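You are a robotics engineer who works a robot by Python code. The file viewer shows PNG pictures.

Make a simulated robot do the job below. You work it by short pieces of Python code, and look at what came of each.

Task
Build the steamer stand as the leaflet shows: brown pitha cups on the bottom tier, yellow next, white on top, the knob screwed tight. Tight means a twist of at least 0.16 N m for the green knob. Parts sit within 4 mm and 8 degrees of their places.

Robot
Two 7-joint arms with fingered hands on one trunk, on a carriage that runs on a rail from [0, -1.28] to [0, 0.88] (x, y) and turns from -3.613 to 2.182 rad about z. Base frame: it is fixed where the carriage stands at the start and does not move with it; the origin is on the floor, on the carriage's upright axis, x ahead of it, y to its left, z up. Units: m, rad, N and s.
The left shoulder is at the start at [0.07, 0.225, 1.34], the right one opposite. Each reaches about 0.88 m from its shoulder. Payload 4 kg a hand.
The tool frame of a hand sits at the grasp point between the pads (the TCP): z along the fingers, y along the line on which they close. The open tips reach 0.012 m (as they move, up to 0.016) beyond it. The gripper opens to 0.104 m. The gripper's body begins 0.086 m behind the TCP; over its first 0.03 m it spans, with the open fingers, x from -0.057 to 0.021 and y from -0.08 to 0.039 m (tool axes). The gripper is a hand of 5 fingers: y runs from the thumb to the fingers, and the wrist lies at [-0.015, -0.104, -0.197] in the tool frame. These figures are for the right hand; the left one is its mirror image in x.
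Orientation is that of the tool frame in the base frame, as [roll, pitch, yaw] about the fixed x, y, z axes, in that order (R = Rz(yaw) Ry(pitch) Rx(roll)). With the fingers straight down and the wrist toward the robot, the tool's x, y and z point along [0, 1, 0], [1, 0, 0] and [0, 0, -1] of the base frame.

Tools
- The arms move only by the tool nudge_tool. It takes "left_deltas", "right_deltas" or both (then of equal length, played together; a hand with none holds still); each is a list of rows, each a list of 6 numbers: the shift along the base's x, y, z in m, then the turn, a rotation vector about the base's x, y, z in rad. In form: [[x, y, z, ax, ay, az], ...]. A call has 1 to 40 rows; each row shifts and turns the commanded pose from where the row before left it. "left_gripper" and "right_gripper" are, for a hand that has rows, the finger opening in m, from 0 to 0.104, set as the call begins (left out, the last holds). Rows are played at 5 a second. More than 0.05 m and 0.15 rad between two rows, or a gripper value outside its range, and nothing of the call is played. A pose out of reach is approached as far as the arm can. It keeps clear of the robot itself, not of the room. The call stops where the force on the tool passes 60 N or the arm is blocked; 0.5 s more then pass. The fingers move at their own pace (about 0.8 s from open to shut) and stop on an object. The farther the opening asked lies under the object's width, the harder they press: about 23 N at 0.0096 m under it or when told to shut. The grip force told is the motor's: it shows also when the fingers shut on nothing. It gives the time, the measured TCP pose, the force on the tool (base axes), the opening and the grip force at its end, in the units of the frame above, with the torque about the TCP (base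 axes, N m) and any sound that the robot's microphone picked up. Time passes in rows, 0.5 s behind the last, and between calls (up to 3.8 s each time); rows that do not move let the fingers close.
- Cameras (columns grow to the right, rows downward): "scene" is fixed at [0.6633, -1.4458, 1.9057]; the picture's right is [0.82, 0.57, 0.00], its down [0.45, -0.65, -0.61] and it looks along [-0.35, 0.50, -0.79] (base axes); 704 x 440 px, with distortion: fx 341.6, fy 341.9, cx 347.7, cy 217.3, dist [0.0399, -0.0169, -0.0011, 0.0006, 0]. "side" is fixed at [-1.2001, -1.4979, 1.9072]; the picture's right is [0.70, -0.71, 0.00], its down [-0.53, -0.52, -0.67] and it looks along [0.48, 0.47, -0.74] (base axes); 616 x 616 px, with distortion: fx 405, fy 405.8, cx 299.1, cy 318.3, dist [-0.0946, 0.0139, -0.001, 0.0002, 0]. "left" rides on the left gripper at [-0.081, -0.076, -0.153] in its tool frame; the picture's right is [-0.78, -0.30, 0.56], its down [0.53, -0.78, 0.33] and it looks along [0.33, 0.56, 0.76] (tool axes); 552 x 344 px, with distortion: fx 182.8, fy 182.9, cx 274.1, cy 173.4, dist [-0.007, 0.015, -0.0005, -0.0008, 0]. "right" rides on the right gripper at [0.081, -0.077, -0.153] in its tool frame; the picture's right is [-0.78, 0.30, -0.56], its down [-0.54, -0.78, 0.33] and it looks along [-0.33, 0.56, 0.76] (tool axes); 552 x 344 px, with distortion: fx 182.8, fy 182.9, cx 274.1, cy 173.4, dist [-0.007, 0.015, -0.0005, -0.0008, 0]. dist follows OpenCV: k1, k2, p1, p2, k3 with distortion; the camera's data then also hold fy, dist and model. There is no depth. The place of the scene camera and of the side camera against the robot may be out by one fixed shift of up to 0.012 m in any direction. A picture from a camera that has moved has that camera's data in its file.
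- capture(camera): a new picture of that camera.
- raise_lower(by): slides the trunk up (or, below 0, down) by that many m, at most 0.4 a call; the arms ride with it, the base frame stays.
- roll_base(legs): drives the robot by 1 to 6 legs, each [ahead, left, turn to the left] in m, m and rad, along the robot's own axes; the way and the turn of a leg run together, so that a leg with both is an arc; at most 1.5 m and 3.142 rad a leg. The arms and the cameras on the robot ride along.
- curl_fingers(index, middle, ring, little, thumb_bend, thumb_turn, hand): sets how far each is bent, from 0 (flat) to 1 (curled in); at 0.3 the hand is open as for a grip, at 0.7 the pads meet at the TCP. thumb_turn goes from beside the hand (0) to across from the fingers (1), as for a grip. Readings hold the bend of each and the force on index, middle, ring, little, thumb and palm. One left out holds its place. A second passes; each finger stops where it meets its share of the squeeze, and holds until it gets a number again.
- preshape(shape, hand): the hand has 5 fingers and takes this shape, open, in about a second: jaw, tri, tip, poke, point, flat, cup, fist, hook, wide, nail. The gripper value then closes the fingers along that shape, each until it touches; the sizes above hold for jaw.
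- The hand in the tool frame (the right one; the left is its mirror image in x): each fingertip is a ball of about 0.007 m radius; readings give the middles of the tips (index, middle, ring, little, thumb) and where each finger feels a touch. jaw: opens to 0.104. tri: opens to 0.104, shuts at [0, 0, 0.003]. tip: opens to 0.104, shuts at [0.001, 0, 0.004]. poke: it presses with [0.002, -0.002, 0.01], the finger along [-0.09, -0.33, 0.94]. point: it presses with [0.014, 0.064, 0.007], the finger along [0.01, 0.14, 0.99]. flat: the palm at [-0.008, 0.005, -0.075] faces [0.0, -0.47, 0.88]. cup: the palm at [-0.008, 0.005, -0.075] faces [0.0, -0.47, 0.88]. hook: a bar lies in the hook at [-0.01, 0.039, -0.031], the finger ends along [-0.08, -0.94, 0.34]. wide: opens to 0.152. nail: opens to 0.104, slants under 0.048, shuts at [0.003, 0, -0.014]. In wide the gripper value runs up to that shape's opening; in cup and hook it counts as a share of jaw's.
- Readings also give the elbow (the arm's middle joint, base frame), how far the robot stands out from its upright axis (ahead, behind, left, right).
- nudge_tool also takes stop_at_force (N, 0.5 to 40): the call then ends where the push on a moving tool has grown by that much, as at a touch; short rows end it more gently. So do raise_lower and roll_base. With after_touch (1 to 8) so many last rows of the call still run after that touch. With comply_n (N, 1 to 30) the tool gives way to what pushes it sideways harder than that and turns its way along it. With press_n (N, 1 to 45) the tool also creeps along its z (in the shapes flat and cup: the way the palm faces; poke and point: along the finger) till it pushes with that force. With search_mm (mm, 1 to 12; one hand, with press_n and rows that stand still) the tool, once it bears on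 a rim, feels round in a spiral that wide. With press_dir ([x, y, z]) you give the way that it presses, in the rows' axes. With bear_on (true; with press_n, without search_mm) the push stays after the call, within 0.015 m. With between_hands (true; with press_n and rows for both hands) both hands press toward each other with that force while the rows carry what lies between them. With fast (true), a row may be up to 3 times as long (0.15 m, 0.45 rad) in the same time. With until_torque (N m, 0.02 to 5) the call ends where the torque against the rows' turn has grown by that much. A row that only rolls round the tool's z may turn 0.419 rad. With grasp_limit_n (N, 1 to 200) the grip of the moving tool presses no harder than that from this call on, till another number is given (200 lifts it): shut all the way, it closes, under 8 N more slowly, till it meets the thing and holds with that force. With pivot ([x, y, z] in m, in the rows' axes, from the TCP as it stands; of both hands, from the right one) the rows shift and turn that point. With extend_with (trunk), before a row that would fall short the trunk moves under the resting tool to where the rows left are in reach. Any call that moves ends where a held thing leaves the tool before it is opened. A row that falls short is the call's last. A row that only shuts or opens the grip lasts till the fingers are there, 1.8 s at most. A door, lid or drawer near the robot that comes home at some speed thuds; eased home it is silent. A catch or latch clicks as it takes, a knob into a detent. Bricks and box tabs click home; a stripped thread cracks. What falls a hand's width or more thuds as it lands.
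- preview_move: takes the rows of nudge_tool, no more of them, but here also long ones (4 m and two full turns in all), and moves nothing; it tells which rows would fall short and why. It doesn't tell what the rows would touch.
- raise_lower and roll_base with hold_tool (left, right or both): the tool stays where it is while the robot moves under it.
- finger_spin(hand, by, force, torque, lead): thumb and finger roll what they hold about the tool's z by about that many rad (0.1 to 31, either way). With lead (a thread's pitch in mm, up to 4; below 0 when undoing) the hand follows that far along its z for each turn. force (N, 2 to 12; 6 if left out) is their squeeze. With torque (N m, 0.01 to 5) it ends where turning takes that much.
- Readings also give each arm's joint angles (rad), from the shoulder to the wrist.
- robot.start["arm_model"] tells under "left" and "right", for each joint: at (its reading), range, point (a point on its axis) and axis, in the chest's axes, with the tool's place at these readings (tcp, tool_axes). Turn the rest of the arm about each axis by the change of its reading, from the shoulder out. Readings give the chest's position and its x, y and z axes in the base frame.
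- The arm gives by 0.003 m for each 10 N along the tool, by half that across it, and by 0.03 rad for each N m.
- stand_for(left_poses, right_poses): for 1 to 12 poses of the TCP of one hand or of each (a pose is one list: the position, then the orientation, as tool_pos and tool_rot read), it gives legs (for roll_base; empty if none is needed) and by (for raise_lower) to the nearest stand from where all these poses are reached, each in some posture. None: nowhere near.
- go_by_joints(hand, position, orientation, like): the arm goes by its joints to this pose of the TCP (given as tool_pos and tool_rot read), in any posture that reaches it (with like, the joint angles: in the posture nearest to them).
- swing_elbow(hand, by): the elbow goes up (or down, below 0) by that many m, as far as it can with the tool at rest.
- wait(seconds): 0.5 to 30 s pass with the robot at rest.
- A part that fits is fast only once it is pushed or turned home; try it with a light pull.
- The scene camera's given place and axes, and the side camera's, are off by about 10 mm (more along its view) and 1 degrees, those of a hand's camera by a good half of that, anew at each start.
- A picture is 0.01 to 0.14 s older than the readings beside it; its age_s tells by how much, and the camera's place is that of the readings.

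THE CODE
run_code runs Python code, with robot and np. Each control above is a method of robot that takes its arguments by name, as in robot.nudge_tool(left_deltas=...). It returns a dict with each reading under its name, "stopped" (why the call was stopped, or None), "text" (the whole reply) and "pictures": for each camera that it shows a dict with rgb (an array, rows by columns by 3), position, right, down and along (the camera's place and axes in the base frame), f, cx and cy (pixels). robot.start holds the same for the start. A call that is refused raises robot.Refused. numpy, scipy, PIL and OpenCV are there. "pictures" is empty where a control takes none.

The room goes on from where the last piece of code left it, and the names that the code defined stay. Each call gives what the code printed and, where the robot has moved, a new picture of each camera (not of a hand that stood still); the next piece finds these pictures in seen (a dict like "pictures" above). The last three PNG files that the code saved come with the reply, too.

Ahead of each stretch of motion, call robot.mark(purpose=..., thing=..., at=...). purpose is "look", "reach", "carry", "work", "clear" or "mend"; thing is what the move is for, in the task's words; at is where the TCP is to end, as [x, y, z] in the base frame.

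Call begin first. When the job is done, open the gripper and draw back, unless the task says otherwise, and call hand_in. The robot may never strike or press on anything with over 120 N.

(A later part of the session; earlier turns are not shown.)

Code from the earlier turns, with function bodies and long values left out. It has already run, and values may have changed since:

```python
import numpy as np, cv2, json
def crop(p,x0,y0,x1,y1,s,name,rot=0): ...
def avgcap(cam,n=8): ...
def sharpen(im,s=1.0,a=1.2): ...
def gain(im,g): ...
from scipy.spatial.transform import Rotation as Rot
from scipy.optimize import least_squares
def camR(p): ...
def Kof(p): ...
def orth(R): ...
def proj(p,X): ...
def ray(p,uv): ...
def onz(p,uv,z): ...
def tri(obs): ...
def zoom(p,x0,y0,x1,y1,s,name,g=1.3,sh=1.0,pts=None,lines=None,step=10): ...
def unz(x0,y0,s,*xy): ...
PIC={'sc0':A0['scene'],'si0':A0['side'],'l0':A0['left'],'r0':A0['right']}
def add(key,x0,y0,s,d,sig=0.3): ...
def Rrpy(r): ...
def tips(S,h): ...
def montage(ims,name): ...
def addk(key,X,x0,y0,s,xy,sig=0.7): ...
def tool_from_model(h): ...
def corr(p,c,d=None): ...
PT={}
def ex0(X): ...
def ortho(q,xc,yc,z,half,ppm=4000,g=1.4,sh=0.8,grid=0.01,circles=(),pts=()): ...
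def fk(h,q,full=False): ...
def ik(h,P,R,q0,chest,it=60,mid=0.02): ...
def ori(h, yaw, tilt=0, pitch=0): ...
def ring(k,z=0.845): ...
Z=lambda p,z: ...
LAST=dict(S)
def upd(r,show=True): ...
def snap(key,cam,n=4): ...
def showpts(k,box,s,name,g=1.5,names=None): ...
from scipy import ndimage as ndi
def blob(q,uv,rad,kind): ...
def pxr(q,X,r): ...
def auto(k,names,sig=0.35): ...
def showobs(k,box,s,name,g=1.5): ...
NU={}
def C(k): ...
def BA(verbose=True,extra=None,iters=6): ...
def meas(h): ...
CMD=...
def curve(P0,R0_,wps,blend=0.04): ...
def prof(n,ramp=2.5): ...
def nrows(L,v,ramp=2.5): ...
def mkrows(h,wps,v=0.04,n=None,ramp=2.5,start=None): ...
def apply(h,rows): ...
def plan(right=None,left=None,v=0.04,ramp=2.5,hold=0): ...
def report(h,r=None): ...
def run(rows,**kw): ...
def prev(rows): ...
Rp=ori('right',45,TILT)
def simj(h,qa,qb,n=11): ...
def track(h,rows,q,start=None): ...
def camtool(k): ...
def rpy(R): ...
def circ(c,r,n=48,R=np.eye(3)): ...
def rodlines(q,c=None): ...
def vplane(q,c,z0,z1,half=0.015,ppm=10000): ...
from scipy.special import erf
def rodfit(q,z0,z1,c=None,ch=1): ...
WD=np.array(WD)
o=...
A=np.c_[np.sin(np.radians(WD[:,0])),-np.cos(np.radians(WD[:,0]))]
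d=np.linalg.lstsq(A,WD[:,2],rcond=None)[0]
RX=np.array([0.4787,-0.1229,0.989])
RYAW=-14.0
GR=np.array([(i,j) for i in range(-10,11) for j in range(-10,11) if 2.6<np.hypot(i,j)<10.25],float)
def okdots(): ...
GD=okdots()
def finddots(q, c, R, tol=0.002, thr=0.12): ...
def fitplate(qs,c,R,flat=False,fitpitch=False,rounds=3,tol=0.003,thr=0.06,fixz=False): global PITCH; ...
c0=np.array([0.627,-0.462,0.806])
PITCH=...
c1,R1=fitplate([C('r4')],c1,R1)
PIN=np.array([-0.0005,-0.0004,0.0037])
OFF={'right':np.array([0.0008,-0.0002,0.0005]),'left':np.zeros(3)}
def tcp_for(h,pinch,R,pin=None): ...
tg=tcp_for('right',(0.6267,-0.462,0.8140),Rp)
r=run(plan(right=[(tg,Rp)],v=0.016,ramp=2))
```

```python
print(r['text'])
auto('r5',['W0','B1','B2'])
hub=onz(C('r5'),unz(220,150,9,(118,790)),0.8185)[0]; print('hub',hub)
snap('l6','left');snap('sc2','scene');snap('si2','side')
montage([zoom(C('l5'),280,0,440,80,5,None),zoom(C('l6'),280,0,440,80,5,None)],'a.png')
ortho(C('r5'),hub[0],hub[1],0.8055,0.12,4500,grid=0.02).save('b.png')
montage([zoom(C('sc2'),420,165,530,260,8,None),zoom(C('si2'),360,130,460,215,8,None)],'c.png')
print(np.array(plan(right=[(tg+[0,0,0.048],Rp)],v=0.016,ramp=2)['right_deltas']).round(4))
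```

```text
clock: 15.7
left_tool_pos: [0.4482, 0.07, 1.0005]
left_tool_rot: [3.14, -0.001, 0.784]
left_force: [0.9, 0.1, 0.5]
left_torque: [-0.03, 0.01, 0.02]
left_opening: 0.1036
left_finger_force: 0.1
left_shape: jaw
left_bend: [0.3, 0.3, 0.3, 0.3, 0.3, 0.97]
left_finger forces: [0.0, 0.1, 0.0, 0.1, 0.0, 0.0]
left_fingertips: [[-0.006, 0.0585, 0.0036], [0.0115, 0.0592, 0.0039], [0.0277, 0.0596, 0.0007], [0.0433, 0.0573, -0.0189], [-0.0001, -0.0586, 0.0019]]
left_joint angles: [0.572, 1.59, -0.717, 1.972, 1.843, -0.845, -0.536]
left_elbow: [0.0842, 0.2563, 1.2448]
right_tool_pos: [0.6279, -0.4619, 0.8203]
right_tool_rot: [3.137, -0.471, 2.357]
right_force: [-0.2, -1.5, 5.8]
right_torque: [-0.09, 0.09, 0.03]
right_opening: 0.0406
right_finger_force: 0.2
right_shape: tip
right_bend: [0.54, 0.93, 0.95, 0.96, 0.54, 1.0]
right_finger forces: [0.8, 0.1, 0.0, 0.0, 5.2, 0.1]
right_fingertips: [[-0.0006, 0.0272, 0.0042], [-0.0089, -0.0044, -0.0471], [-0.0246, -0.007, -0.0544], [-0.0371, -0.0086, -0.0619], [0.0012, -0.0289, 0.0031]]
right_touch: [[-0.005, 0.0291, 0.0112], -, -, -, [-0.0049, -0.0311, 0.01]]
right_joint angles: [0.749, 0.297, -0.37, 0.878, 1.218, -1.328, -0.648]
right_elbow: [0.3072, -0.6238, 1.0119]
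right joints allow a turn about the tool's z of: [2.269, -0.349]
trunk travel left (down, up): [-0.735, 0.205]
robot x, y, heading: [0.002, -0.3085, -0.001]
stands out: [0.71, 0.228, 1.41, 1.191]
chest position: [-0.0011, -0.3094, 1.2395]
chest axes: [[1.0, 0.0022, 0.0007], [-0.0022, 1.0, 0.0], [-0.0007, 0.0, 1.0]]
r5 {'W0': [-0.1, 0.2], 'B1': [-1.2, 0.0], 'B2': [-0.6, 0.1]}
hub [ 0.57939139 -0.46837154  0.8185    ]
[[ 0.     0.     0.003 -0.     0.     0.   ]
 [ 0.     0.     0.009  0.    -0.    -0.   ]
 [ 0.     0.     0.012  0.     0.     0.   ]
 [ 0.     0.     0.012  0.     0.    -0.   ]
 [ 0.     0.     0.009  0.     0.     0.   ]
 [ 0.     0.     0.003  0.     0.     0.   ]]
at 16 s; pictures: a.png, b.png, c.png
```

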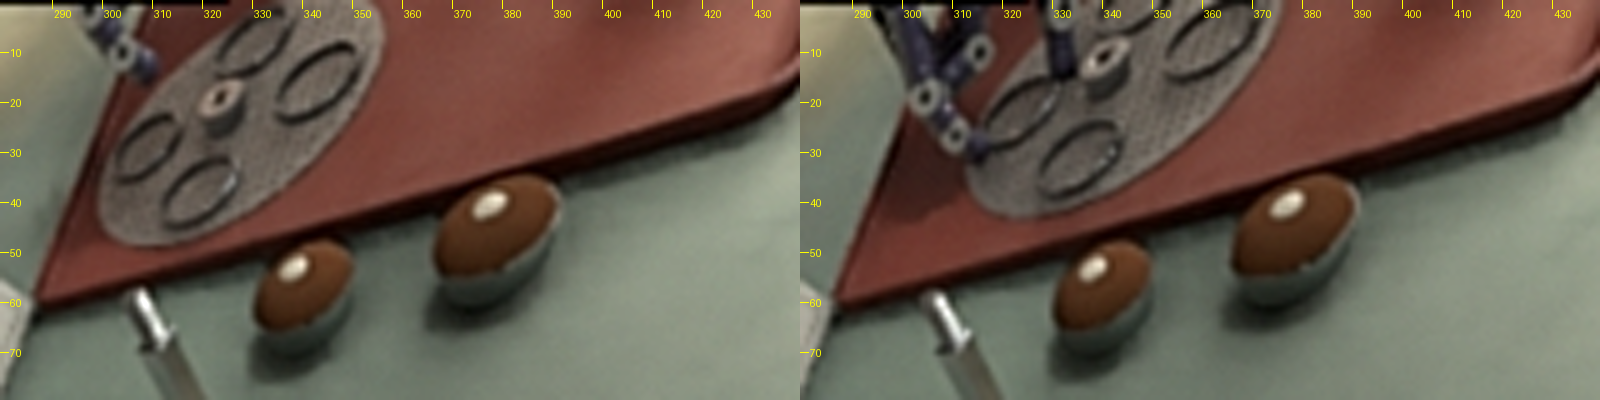

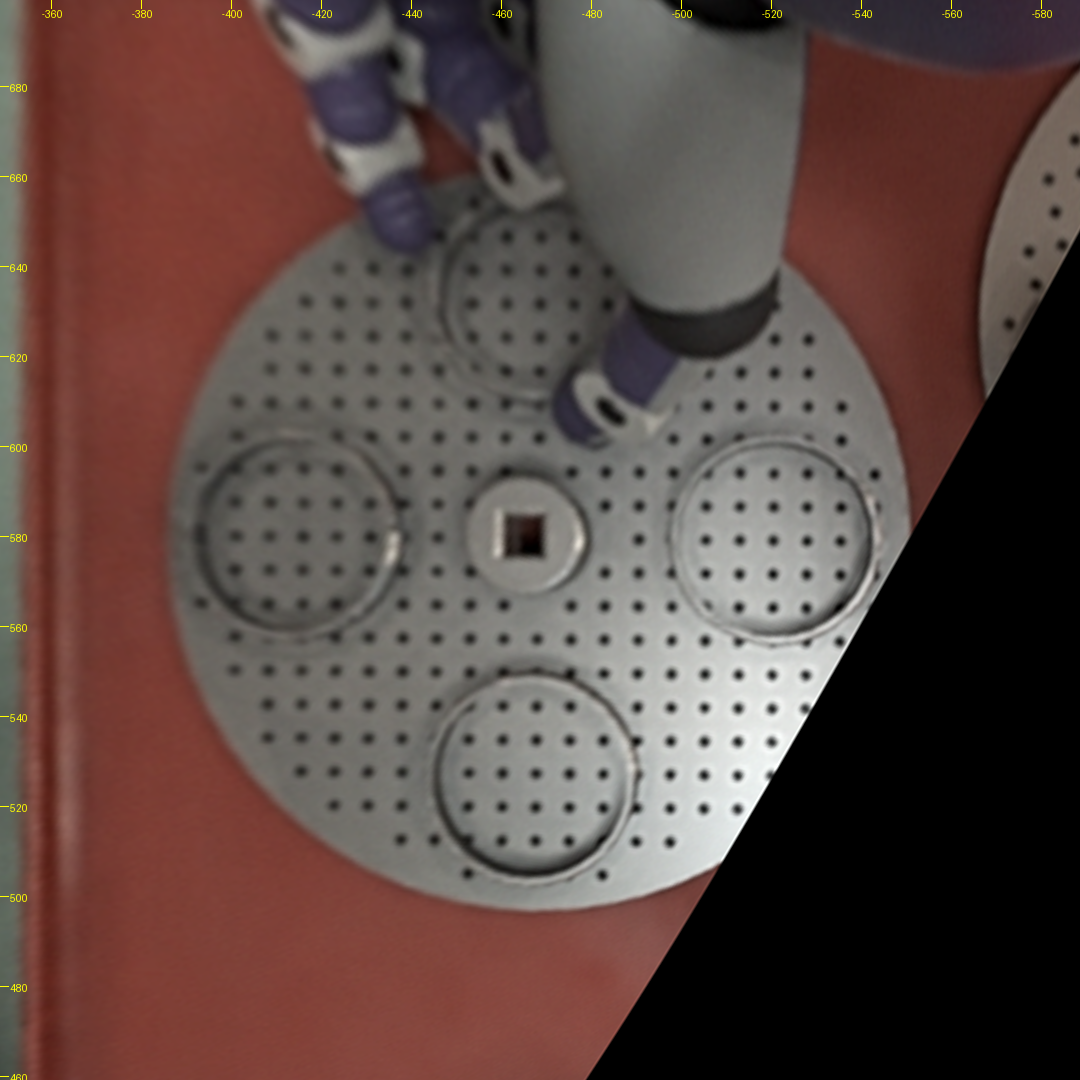

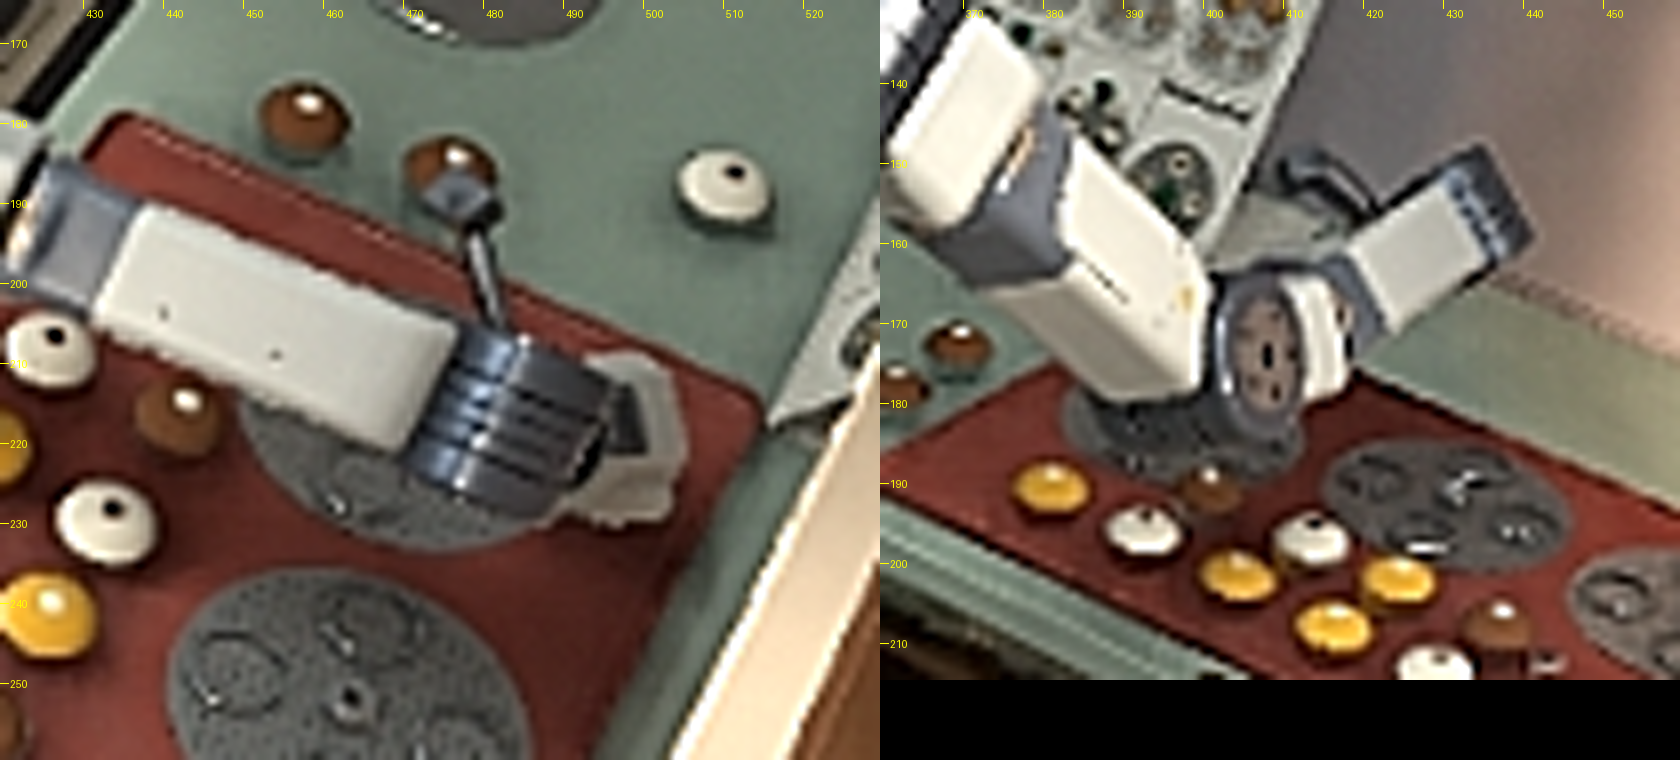

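```python
BA(False,extra=ex0)
c1,R1=fitplate([C('r5')],Z(hub,0.806),np.eye(3))
c1,R1=fitplate([C('r5')],Z(c1,0.8058),R1,flat=True,fixz=True)
tg=tcp_for('right',Z(c1,0.8163),Rp); print(tg)
cur=CMD['right'][0]
robot.mark(purpose='mend',thing='first steamer plate',at=tg.tolist())
r=run(plan(right=[(cur+[0,0,0.03],Rp,0.01),(tg+[0,0,0.028],Rp,0.01),(tg,Rp)],v=0.014,ramp=2))
snap('r6','right'); print(camtool('r6')[0].round(4),tips(LAST,'right')[[0,4]].round(4),LAST['right_finger forces'],r.get('right_touch'))
c1b,R1b=fitplate([C('r6')],c1,R1)
zoom(C('r6'),220,150,340,270,8,'a.png',g=1.6,pts=proj(C('r6'),np.r_[tips(LAST,'right')[[0,4]],[Z(c1,0.8188)]]));
```

```text
plate [ 0.58   -0.4681  0.8063] rotvec deg [ 0.01  0.12 -0.52] n [178] rms 0.12 pitch 7.421
plate [ 0.58   -0.468   0.8058] rotvec deg [ 0.01  0.12 -0.53] n [178] rms 0.16 pitch 7.421
[ 0.58036309 -0.46842465  0.81932372]
t 18.0 stopped None
  right pos [ 0.5801 -0.4694  0.8196] err mm [-0.3 -1.   0.3] mrad [ 3. -3. -3.] F [0.5, -0.3, 2.7] T [-0.07, 0.05, 0.01] open 0.0401 grip 0.0
["right joints allow a turn about the tool's z of: [2.793, -0.698]"]
[ 0.5789 -0.4693  0.8206] [[ 0.5984 -0.4492  0.8157]
 [ 0.5578 -0.4883  0.8176]] [0.4, 0.0, 0.0, 0.0, 2.9, 0.0] [[-0.0051, 0.0287, 0.0118], None, None, None, [-0.0048, -0.0295, 0.0105]]
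plate [ 0.5781 -0.4683  0.8071] rotvec deg [-0.04  0.01 -0.37] n [126] rms 0.17 pitch 7.421
at 18 s; pictures: scene, right, side, a.png
```

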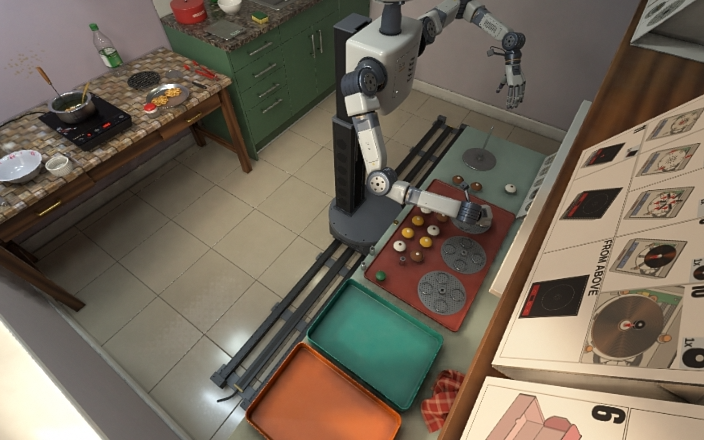

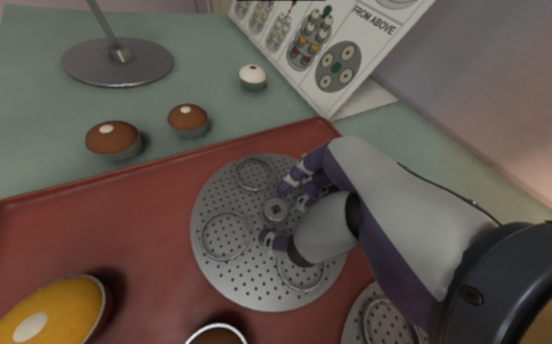

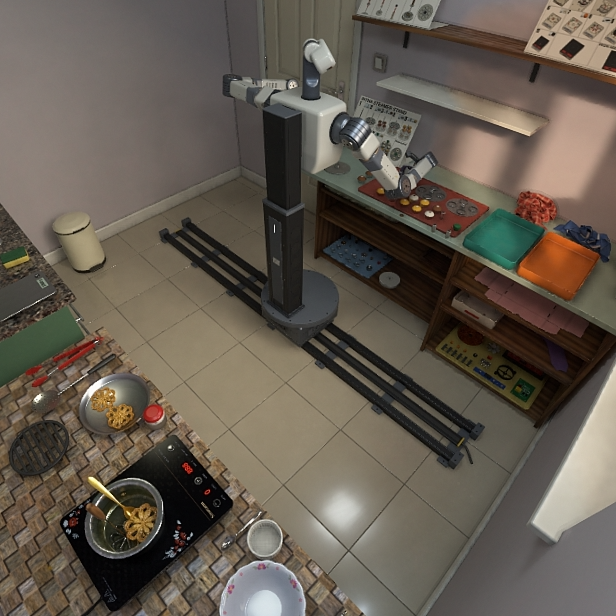

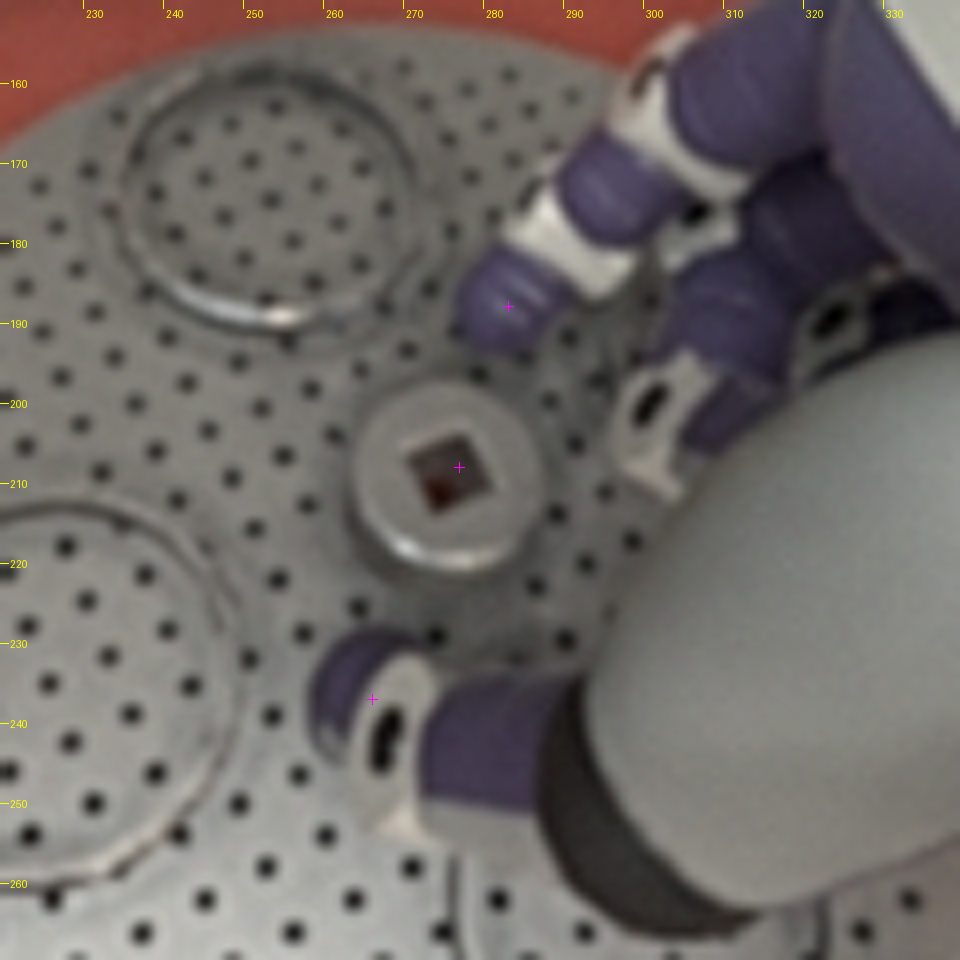

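```python
cur=CMD['right'][0].copy()
robot.mark(purpose='reach',thing='first steamer plate',at=(cur+[0,0,0.0008]).tolist())
r=run({'right_deltas':[[0,0,0.0008,0,0,0],[0.]*6,[0.]*6]},right_gripper=0.014)
print(LAST['right_finger forces'],r.get('right_touch'),LAST['right_fingertips'])
snap('r7','right'); p,R=camtool('r7'); c,RR=fitplate([C('r7')],c1b,R1b); print('in tool',(R.T@(c-p)).round(4))
```

```text
t 19.1 stopped None
  right pos [ 0.5813 -0.4687  0.821 ] err mm [ 0.9 -0.3  0.9] mrad [-1. -4. -1.] F [0.1, -0.2, 1.3] T [-0.06, 0.03, -0.04] open 0.0203 grip 17.7
["right joints allow a turn about the tool's z of: [2.793, -0.698]"]
[18.7, 0.0, 0.0, 0.0, 20.0, 0.0] [[0.0007, 0.0123, 0.0037], None, None, None, [-0.0024, -0.0117, 0.0036]] [[0.0013, 0.0157, 0.0047], [-0.0091, -0.0048, -0.0518], [-0.0256, -0.0066, -0.0601], [-0.0358, -0.0083, -0.0667], [-0.0003, -0.017, 0.0014]]
plate [ 0.5771 -0.4686  0.8068] rotvec deg [ 2.65 -3.7   1.46] n [60] rms 1.03 pitch 7.421
in tool [-0.0052 -0.0041  0.0118]
at 19 s; pictures: scene, right, side
```

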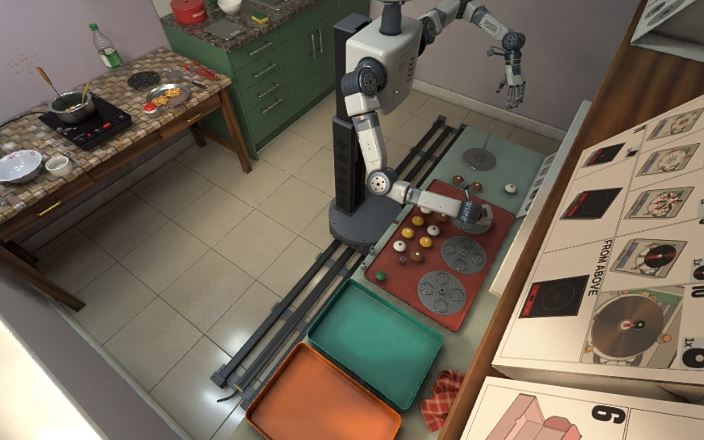

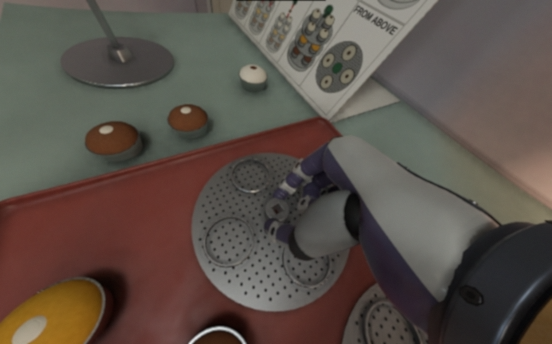

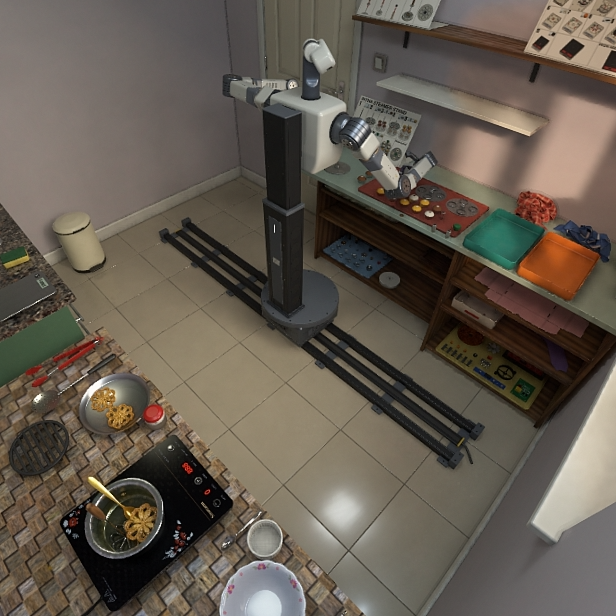

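```python
def searchplate(q,c,R,dyaw=15,dxy=0.0035,tilts=(0,),dzs=(0,)):
    src=q.get('f32',q['rgb']).astype(np.float32); g=np.log(np.maximum(src.mean(2),3))
    resp=np.clip(ndi.gaussian_filter(g,2.5)-ndi.gaussian_filter(g,0.5),-0.15,0.15)
    P=GD*PITCH; best=(-1e9,)
    sh=np.array([(a,b) for a in np.arange(-dxy,dxy+1e-6,0.00087) for b in np.arange(-dxy,dxy+1e-6,0.00087)])
    for tx in tilts:
      for ty in tilts:
       for dz in dzs:
        for yw in np.arange(-dyaw,dyaw+0.1,1.0):
            RR=Rot.from_rotvec(np.radians([tx,ty,0])).as_matrix()@R@Rot.from_euler('z',yw,degrees=True).as_matrix()
            X=(c+[0,0,dz]+(sh[:,None,:]+P[None])@RR[:,:2].T).reshape(-1,3); uv=proj(q,X)
            s=ndi.map_coordinates(resp,[uv[:,1],uv[:,0]],order=1).reshape(len(sh),-1).mean(1); i=s.argmax()
            if s[i]>best[0]: best=(s[i],c+[0,0,dz]+RR[:,:2]@sh[i],RR)
    print('score',round(best[0],3)); return best[1],best[2]
def platelines(q,c,R):
    L=[proj(q,circ(c,0.082,R=R)),proj(q,circ(c+0.013*R[:,2],0.0125,R=R)),proj(q,c+0.013*R[:,2]+0.0045*np.array([(1,1),(1,-1),(-1,-1),(-1,1),(1,1)])@R[:,:2].T)]
    return L+[proj(q,circ(c+0.053*(a*R[:,0]+b*R[:,1])+0.003*R[:,2],0.0222,R=R)) for a,b in[(1,0),(0,1),(-1,0),(0,-1)]]
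c,RR=searchplate(C('r7'),c1b,R1b); c,RR=fitplate([C('r7')],c,RR,tol=0.002); print('in tool',(R.T@(c-p)).round(4))
zoom(C('r7'),185,140,360,320,6,'a.png',g=1.6,lines=platelines(C('r7'),c,RR),step=20);
```

```text
score 0.093
plate [ 0.5809 -0.4657  0.8062] rotvec deg [0.01 0.11 5.48] n [129] rms 0.09 pitch 7.421
in tool [-0.006   0.0006  0.0121]
at 19 s; pictures: a.png
```

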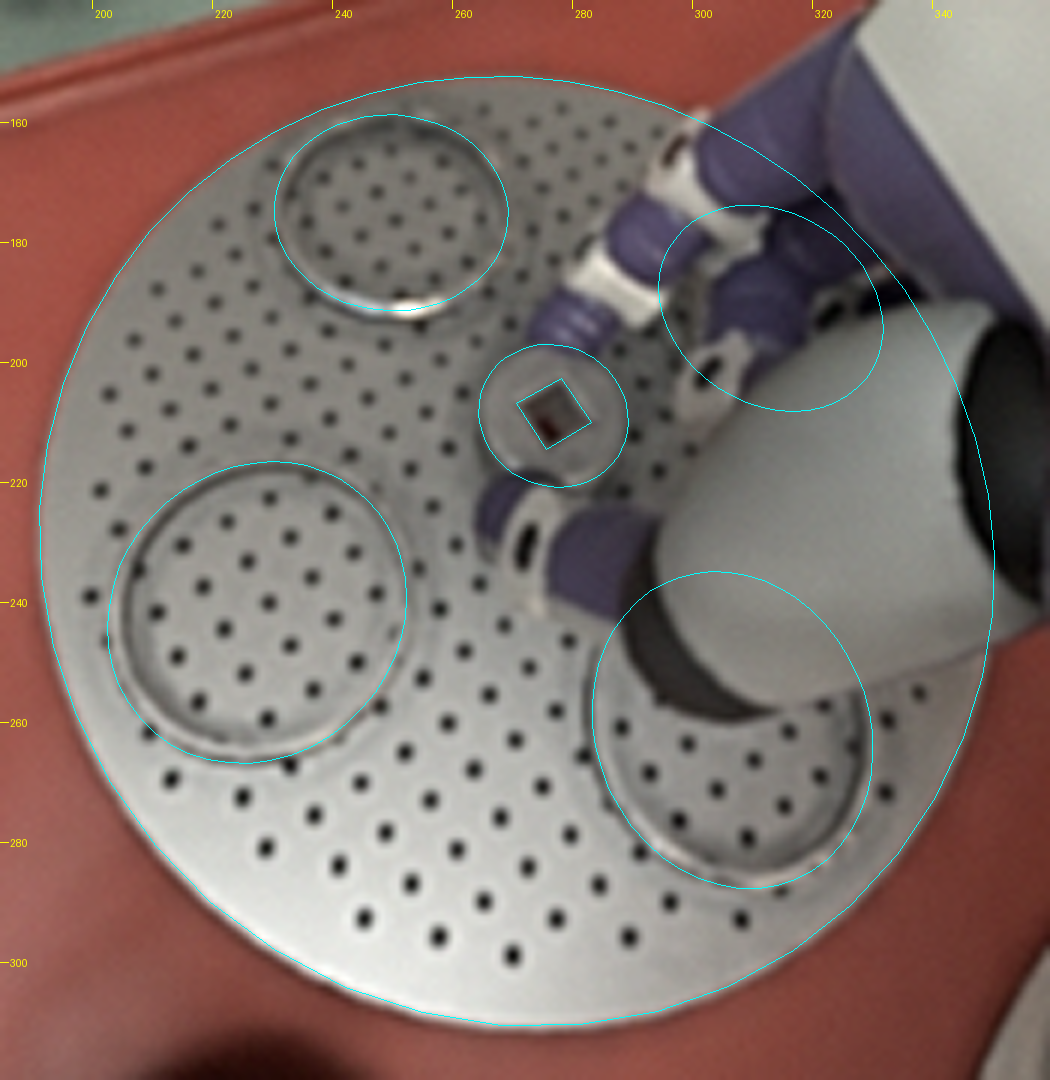

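```python
def Rz(d): return Rot.from_euler('z',d,degrees=True).as_matrix()
HELD=(R.T@(c-p),R.T@RR)   # plate (top-face centre) in tool frame
def tool_for_held(h,c,Robj):
    Rt=Robj@HELD[1].T; return np.array(c)-Rt@HELD[0]-OFF[h],Rt
OFF['right']=np.array([0.0003,-0.0003,0.0005])
tg,Rt=tool_for_held('right',Z(RX,1.006),Rz(RYAW)); print(tg)
cur=CMD['right'][0].copy()
rows=plan(right=[(cur+[0,0,0.07],None,0.04),((0.53,-0.29,1.03),Rt,0.07),(tg+[0,0,0.006],Rt,0.01),(tg,Rt)],v=0.032,ramp=3)
print(len(rows['right_deltas'])); prev(rows)
robot.mark(purpose='carry',thing='first steamer plate',at=tg.tolist())
r=run(rows); print(LAST['right_finger forces'],r.get('right_touch'))
snap('r8','right');snap('l8','left'); p,R=camtool('r8')
c,RR=searchplate(C('r8'),p+R@HELD[0],R@HELD[1],dyaw=6,dxy=0.002,tilts=(-3,0,3)); c,RR=fitplate([C('r8')],c,RR,tol=0.002); print('in tool',(R.T@(c-p)).round(4))
zoom(C('r8'),185,140,360,320,5,'a.png',g=1.6,lines=platelines(C('r8'),c,RR),step=20)
zoom(C('l8'),230,0,400,170,6,'b.png',g=1.6,lines=platelines(C('l8'),c,RR),step=20);
```

```text
[ 0.47788157 -0.12293132  1.01896052]
19
every row is in reach
right fingertips at the last pose, as now bent (base frame): [[0.491, -0.114, 1.016], [0.488, -0.154, 1.061], [0.492, -0.172, 1.061], [0.497, -0.183, 1.061], [0.463, -0.131, 1.016]]
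t 23.4 stopped None
  right pos [ 0.4788 -0.1236  1.0179] err mm [ 0.9 -0.7 -1.1] mrad [-2.  1. -1.] F [-0.5, -0.6, -1.5] T [0.02, -0.03, -0.04] open 0.0194 grip 12.8
["right joints allow a turn about the tool's z of: [2.094, -2.618]"]
[10.9, 0.0, 0.0, 0.0, 10.7, 0.0] [[-0.0001, 0.0113, 0.0027], None, None, None, [0.0004, -0.0133, 0.0027]]
score 0.087
plate [ 0.4784 -0.1234  1.0043] rotvec deg [ -1.24   1.23 -20.36] n [128] rms 0.13 pitch 7.421
in tool [-0.0063 -0.0005  0.0124]
at 23 s; pictures: scene, right, side, a.png, b.png
```

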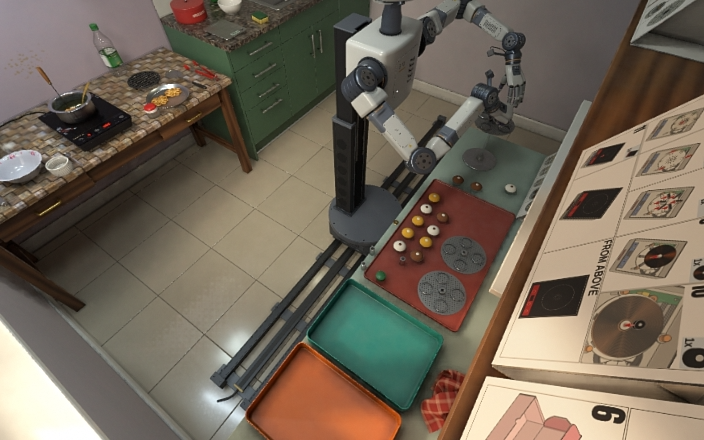

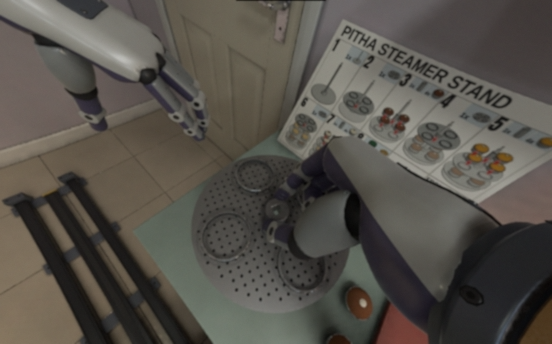

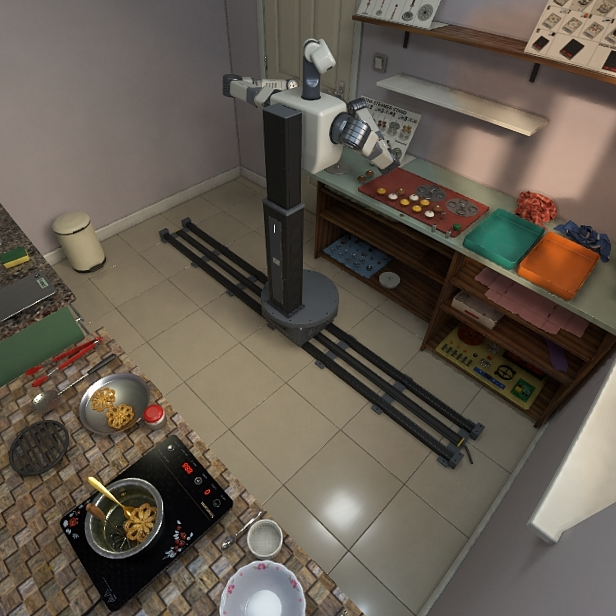

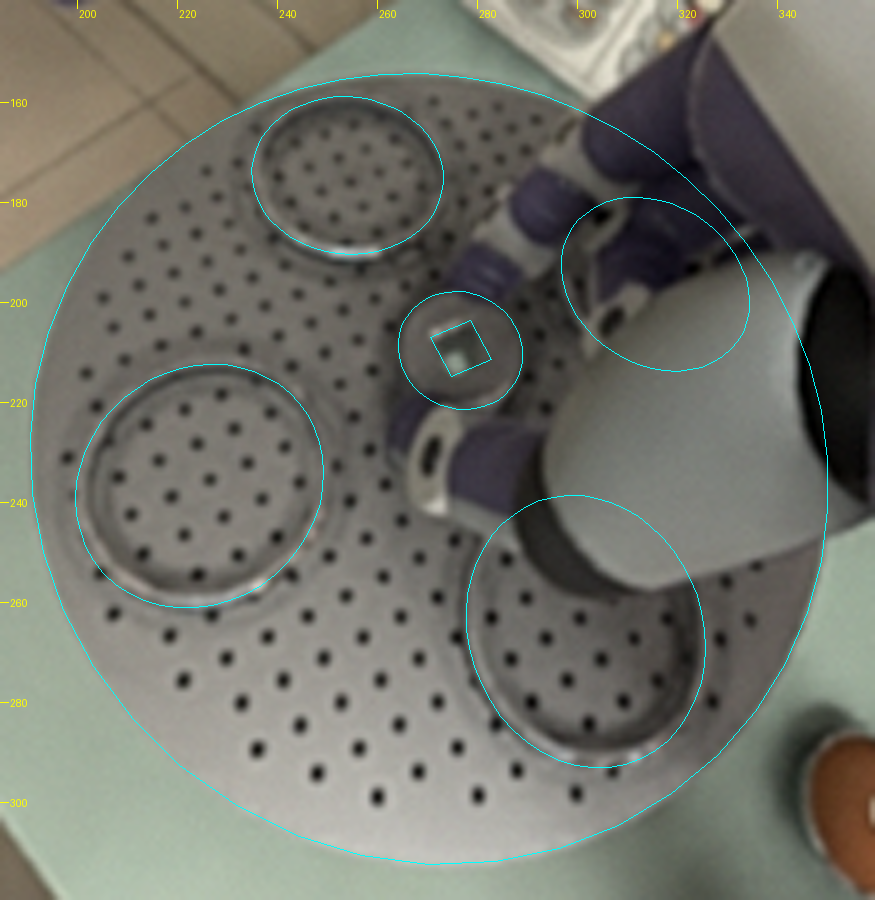

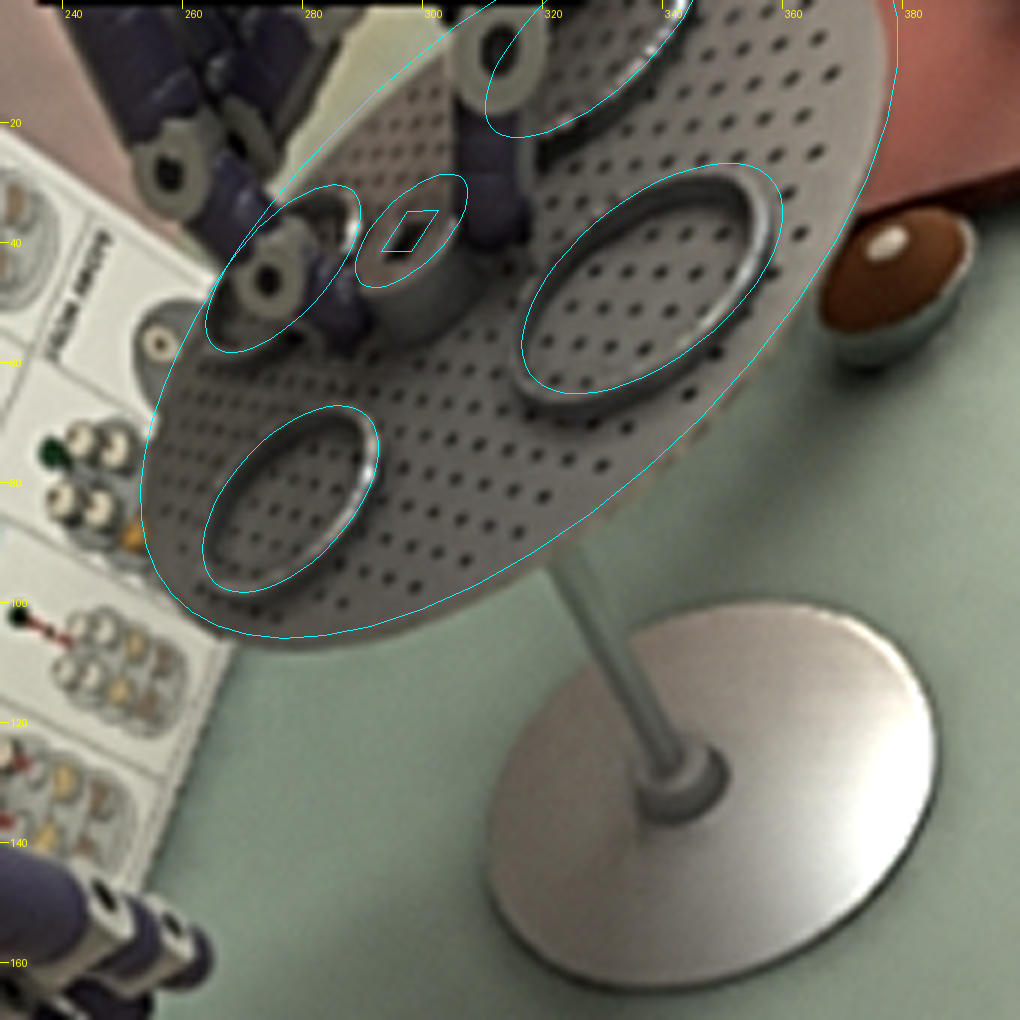

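```python
NU['l8']=NU['l5'].copy()
print(PIC['l8']['position'],PIC['l5']['position'],np.degrees(Rot.from_matrix(camR(PIC['l8'])@camR(PIC['l5']).T).as_rotvec()))
for k in['position','right','down','along']: PIC['l8'][k]=PIC['l5'][k]
cl,Rl=fitplate([C('l8')],c,RR,tol=0.003)
cb,Rb=fitplate([C('l8'),C('r8')],c,RR,tol=0.003)
for z0,z1 in[(0.895,0.91),(0.91,0.92)]: print(rodfit(C('l8'),z0,z1),rodfit(C('l5'),z0,z1))
az=np.radians(-53.4); rt=np.array([np.sin(az),-np.cos(az),0]); fw=np.array([np.cos(az),np.sin(az),0])
for nm,cc in(('left',cl),('right',c),('both',cb)): print(nm,'lat',round((cc-RX)@rt*1000,2),'depth',round((cc-RX)@fw*1000,2))
```

```text
[0.3384 0.068  1.1523] [0.3387 0.0659 1.1536] [ 0.0464199   0.08949443 -0.10662784]
plate [ 0.4798 -0.1255  1.0028] rotvec deg [ -1.29   1.43 -20.34] n [131] rms 0.15 pitch 7.421
plate [ 0.4784 -0.1235  1.0042] rotvec deg [ -0.91   1.48 -20.33] n [129, 128] rms 0.25 pitch 7.421
(np.float64(-53.139585843675356), np.float64(-4.6806665838124895), np.float64(0.1300096516768413), np.float64(1.2827016527498802), np.float64(0.5376598838917764)) (np.float64(-53.139585843675356), np.float64(-5.267303451995899), np.float64(5.044930190540785), np.float64(1.0342188427071677), np.float64(0.20466034376757666))
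(np.float64(-53.139585843675356), np.float64(-5.104147626514149), np.float64(6.869861876971786), np.float64(1.007846225874359), np.float64(0.7297705491006421)) (np.float64(-53.139585843675356), np.float64(-5.327933016992108), np.float64(4.9262922811116105), np.float64(1.0113430333023954), np.float64(0.16266690580865262))
left lat 0.67 depth 2.69
right lat 0.52 depth 0.24
both lat 0.56 depth 0.3
at 23 s; pictures: none, as the robot has not moved
```

```python
def setheld(h,c,Robj):
    global HELD
    P,R=CMD[h]; HELD=(R.T@(c-P),R.T@Robj)
def cmd_for(c,Robj):
    Rt=Robj@HELD[1].T; return np.array(c)-Rt@HELD[0],Rt
setheld('right',cb+0.00015*rt,Rb)
a=cmd_for(Z(RX,0.997),Rz(RYAW)); b=cmd_for(Z(RX,0.955),Rz(RYAW))
rows={'right_deltas':mkrows('right',[a],n=3,ramp=1)}
rows['right_deltas']+=mkrows('right',[b],n=10,ramp=0.5,start=a)
robot.mark(purpose='carry',thing='first steamer plate',at=b[0].tolist())
r=run(rows,stop_at_force=4); print(LAST['right_finger forces'],r.get('right_touch'))
def checkplate(key,dyaw=6,show=True,left=None):
    snap(key,'right'); p,R=camtool(key)
    c,RR=searchplate(C(key),p+R@HELD[0],R@HELD[1],dyaw=dyaw,dxy=0.003,tilts=(-3,0,3)); c,RR=fitplate([C(key)],c,RR,tol=0.002); print('in tool',(R.T@(c-p)).round(4))
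    ims=[zoom(C(key),185,140,360,320,5,None,g=1.6,lines=platelines(C(key),c,RR),step=20)]
    if left:
        snap(left,'left'); u=proj(C(left),c)[0]; ims.append(zoom(C(left),u[0]-80,u[1]-90,u[0]+80,u[1]+90,5,None,g=1.6,step=20))
    montage(ims,'a.png'); return c,RR
c,RR=checkplate('r9',left='l9')
```

```text
t 26.4 stopped None
  right pos [ 0.4775 -0.1235  0.9703] err mm [-0.3 -1.   0.6] mrad [ 1.  5. -3.] F [-0.1, -0.8, -0.8] T [0.02, 0.04, 0.0] open 0.0195 grip 12.5
["right joints allow a turn about the tool's z of: [1.047, -2.269]"]
[10.9, 0.0, 0.0, 0.0, 11.1, 0.1] [[-0.001, 0.0107, 0.0036], None, None, None, [-0.0004, -0.0125, 0.0014]]
score 0.091
plate [ 0.4793 -0.1225  0.9554] rotvec deg [ -0.32   0.09 -14.39] n [128] rms 0.11 pitch 7.421
in tool [-0.0065 -0.0005  0.0123]
at 26 s; pictures: scene, right, side, a.png
```

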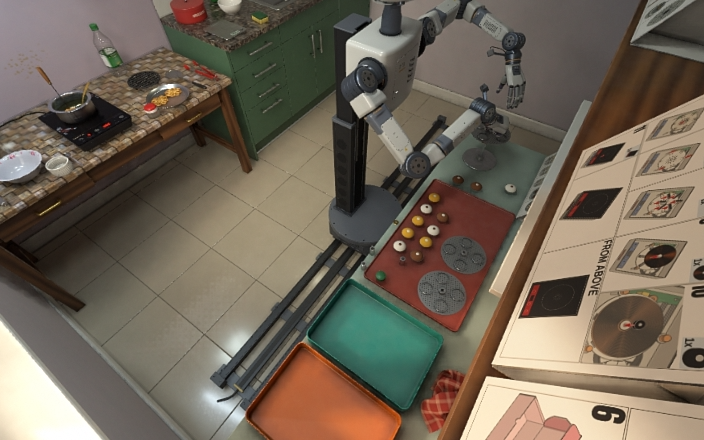

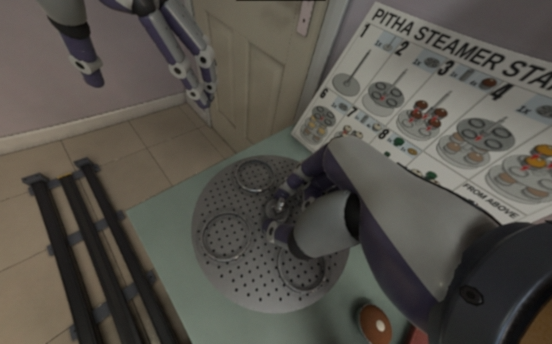

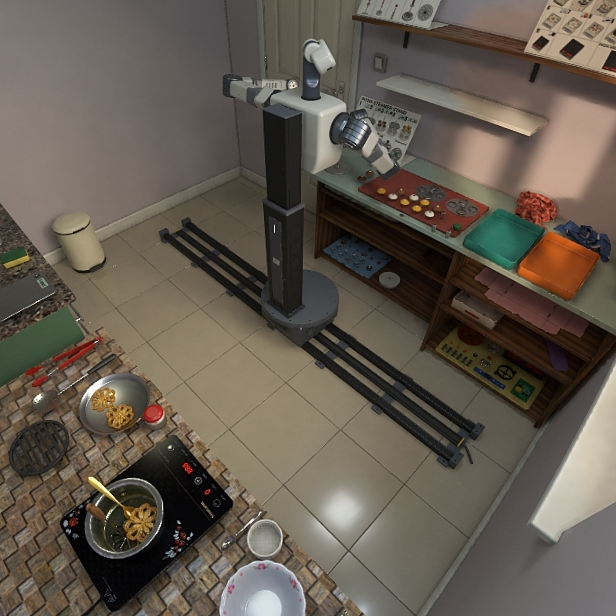

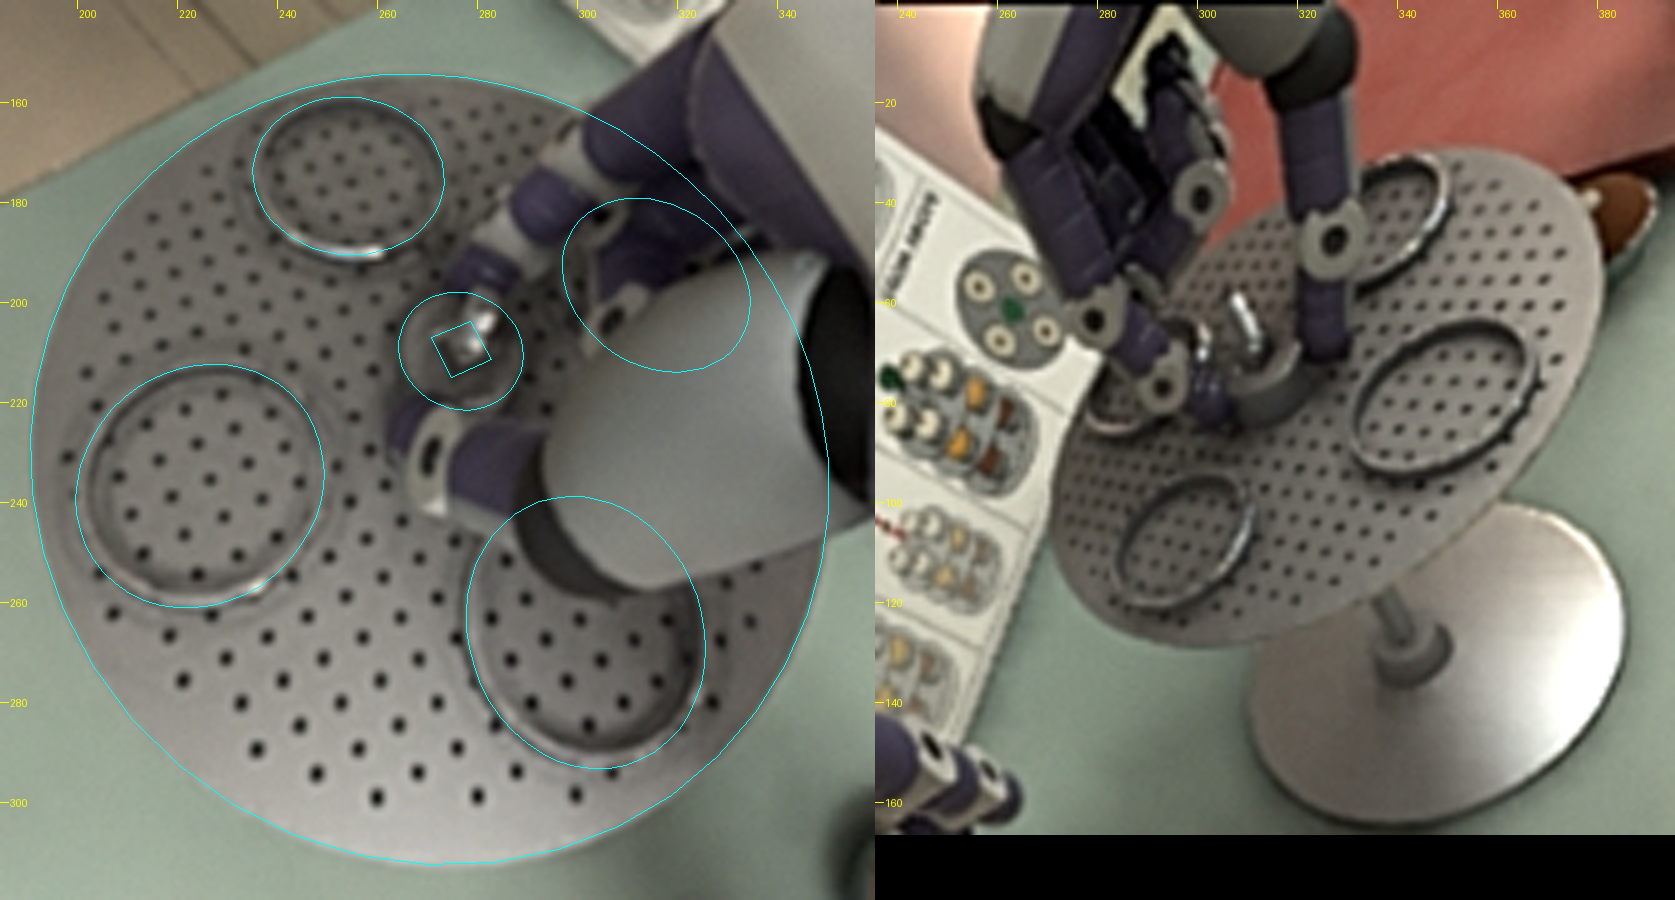

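```python
b=cmd_for(Z(RX,0.815),Rz(RYAW))
robot.mark(purpose='carry',thing='first steamer plate',at=b[0].tolist())
r=run({'right_deltas':mkrows('right',[b],n=28,ramp=0.5)},stop_at_force=4); print(LAST['right_finger forces'],r.get('right_touch'))
c,RR=checkplate('r10',left='l10')
```

```text
t 32.7 stopped stopped in row 28 (right hand): the force on the tool changed by as much as was asked; the commanded pose now lies on the row's line, as far along as the tool got
  right pos [ 0.4781 -0.1234  0.8357] err mm [ 0.3 -0.9  6. ] mrad [ 1.  4. -5.] F [1.1, 0.2, -0.2] T [-0.01, -0.04, 0.01] open 0.0196 grip 13.2
["right joints allow a turn about the tool's z of: [0.873, -1.745]", "stopped in row 28 (right hand): the force on the tool changed by as much as was asked; the commanded pose now lies on the row's line, as far along as the tool got"]
[11.8, 0.0, 0.1, 0.0, 11.0, 0.0] [[0.0001, 0.011, 0.003], None, None, None, [0.0008, -0.0113, 0.0015]]
score 0.088
plate [ 0.4776 -0.1221  0.822 ] rotvec deg [ -0.03   0.2  -14.57] n [125] rms 0.13 pitch 7.421
in tool [-0.0066 -0.0006  0.012 ]
at 33 s; pictures: scene, right, side, a.png
```

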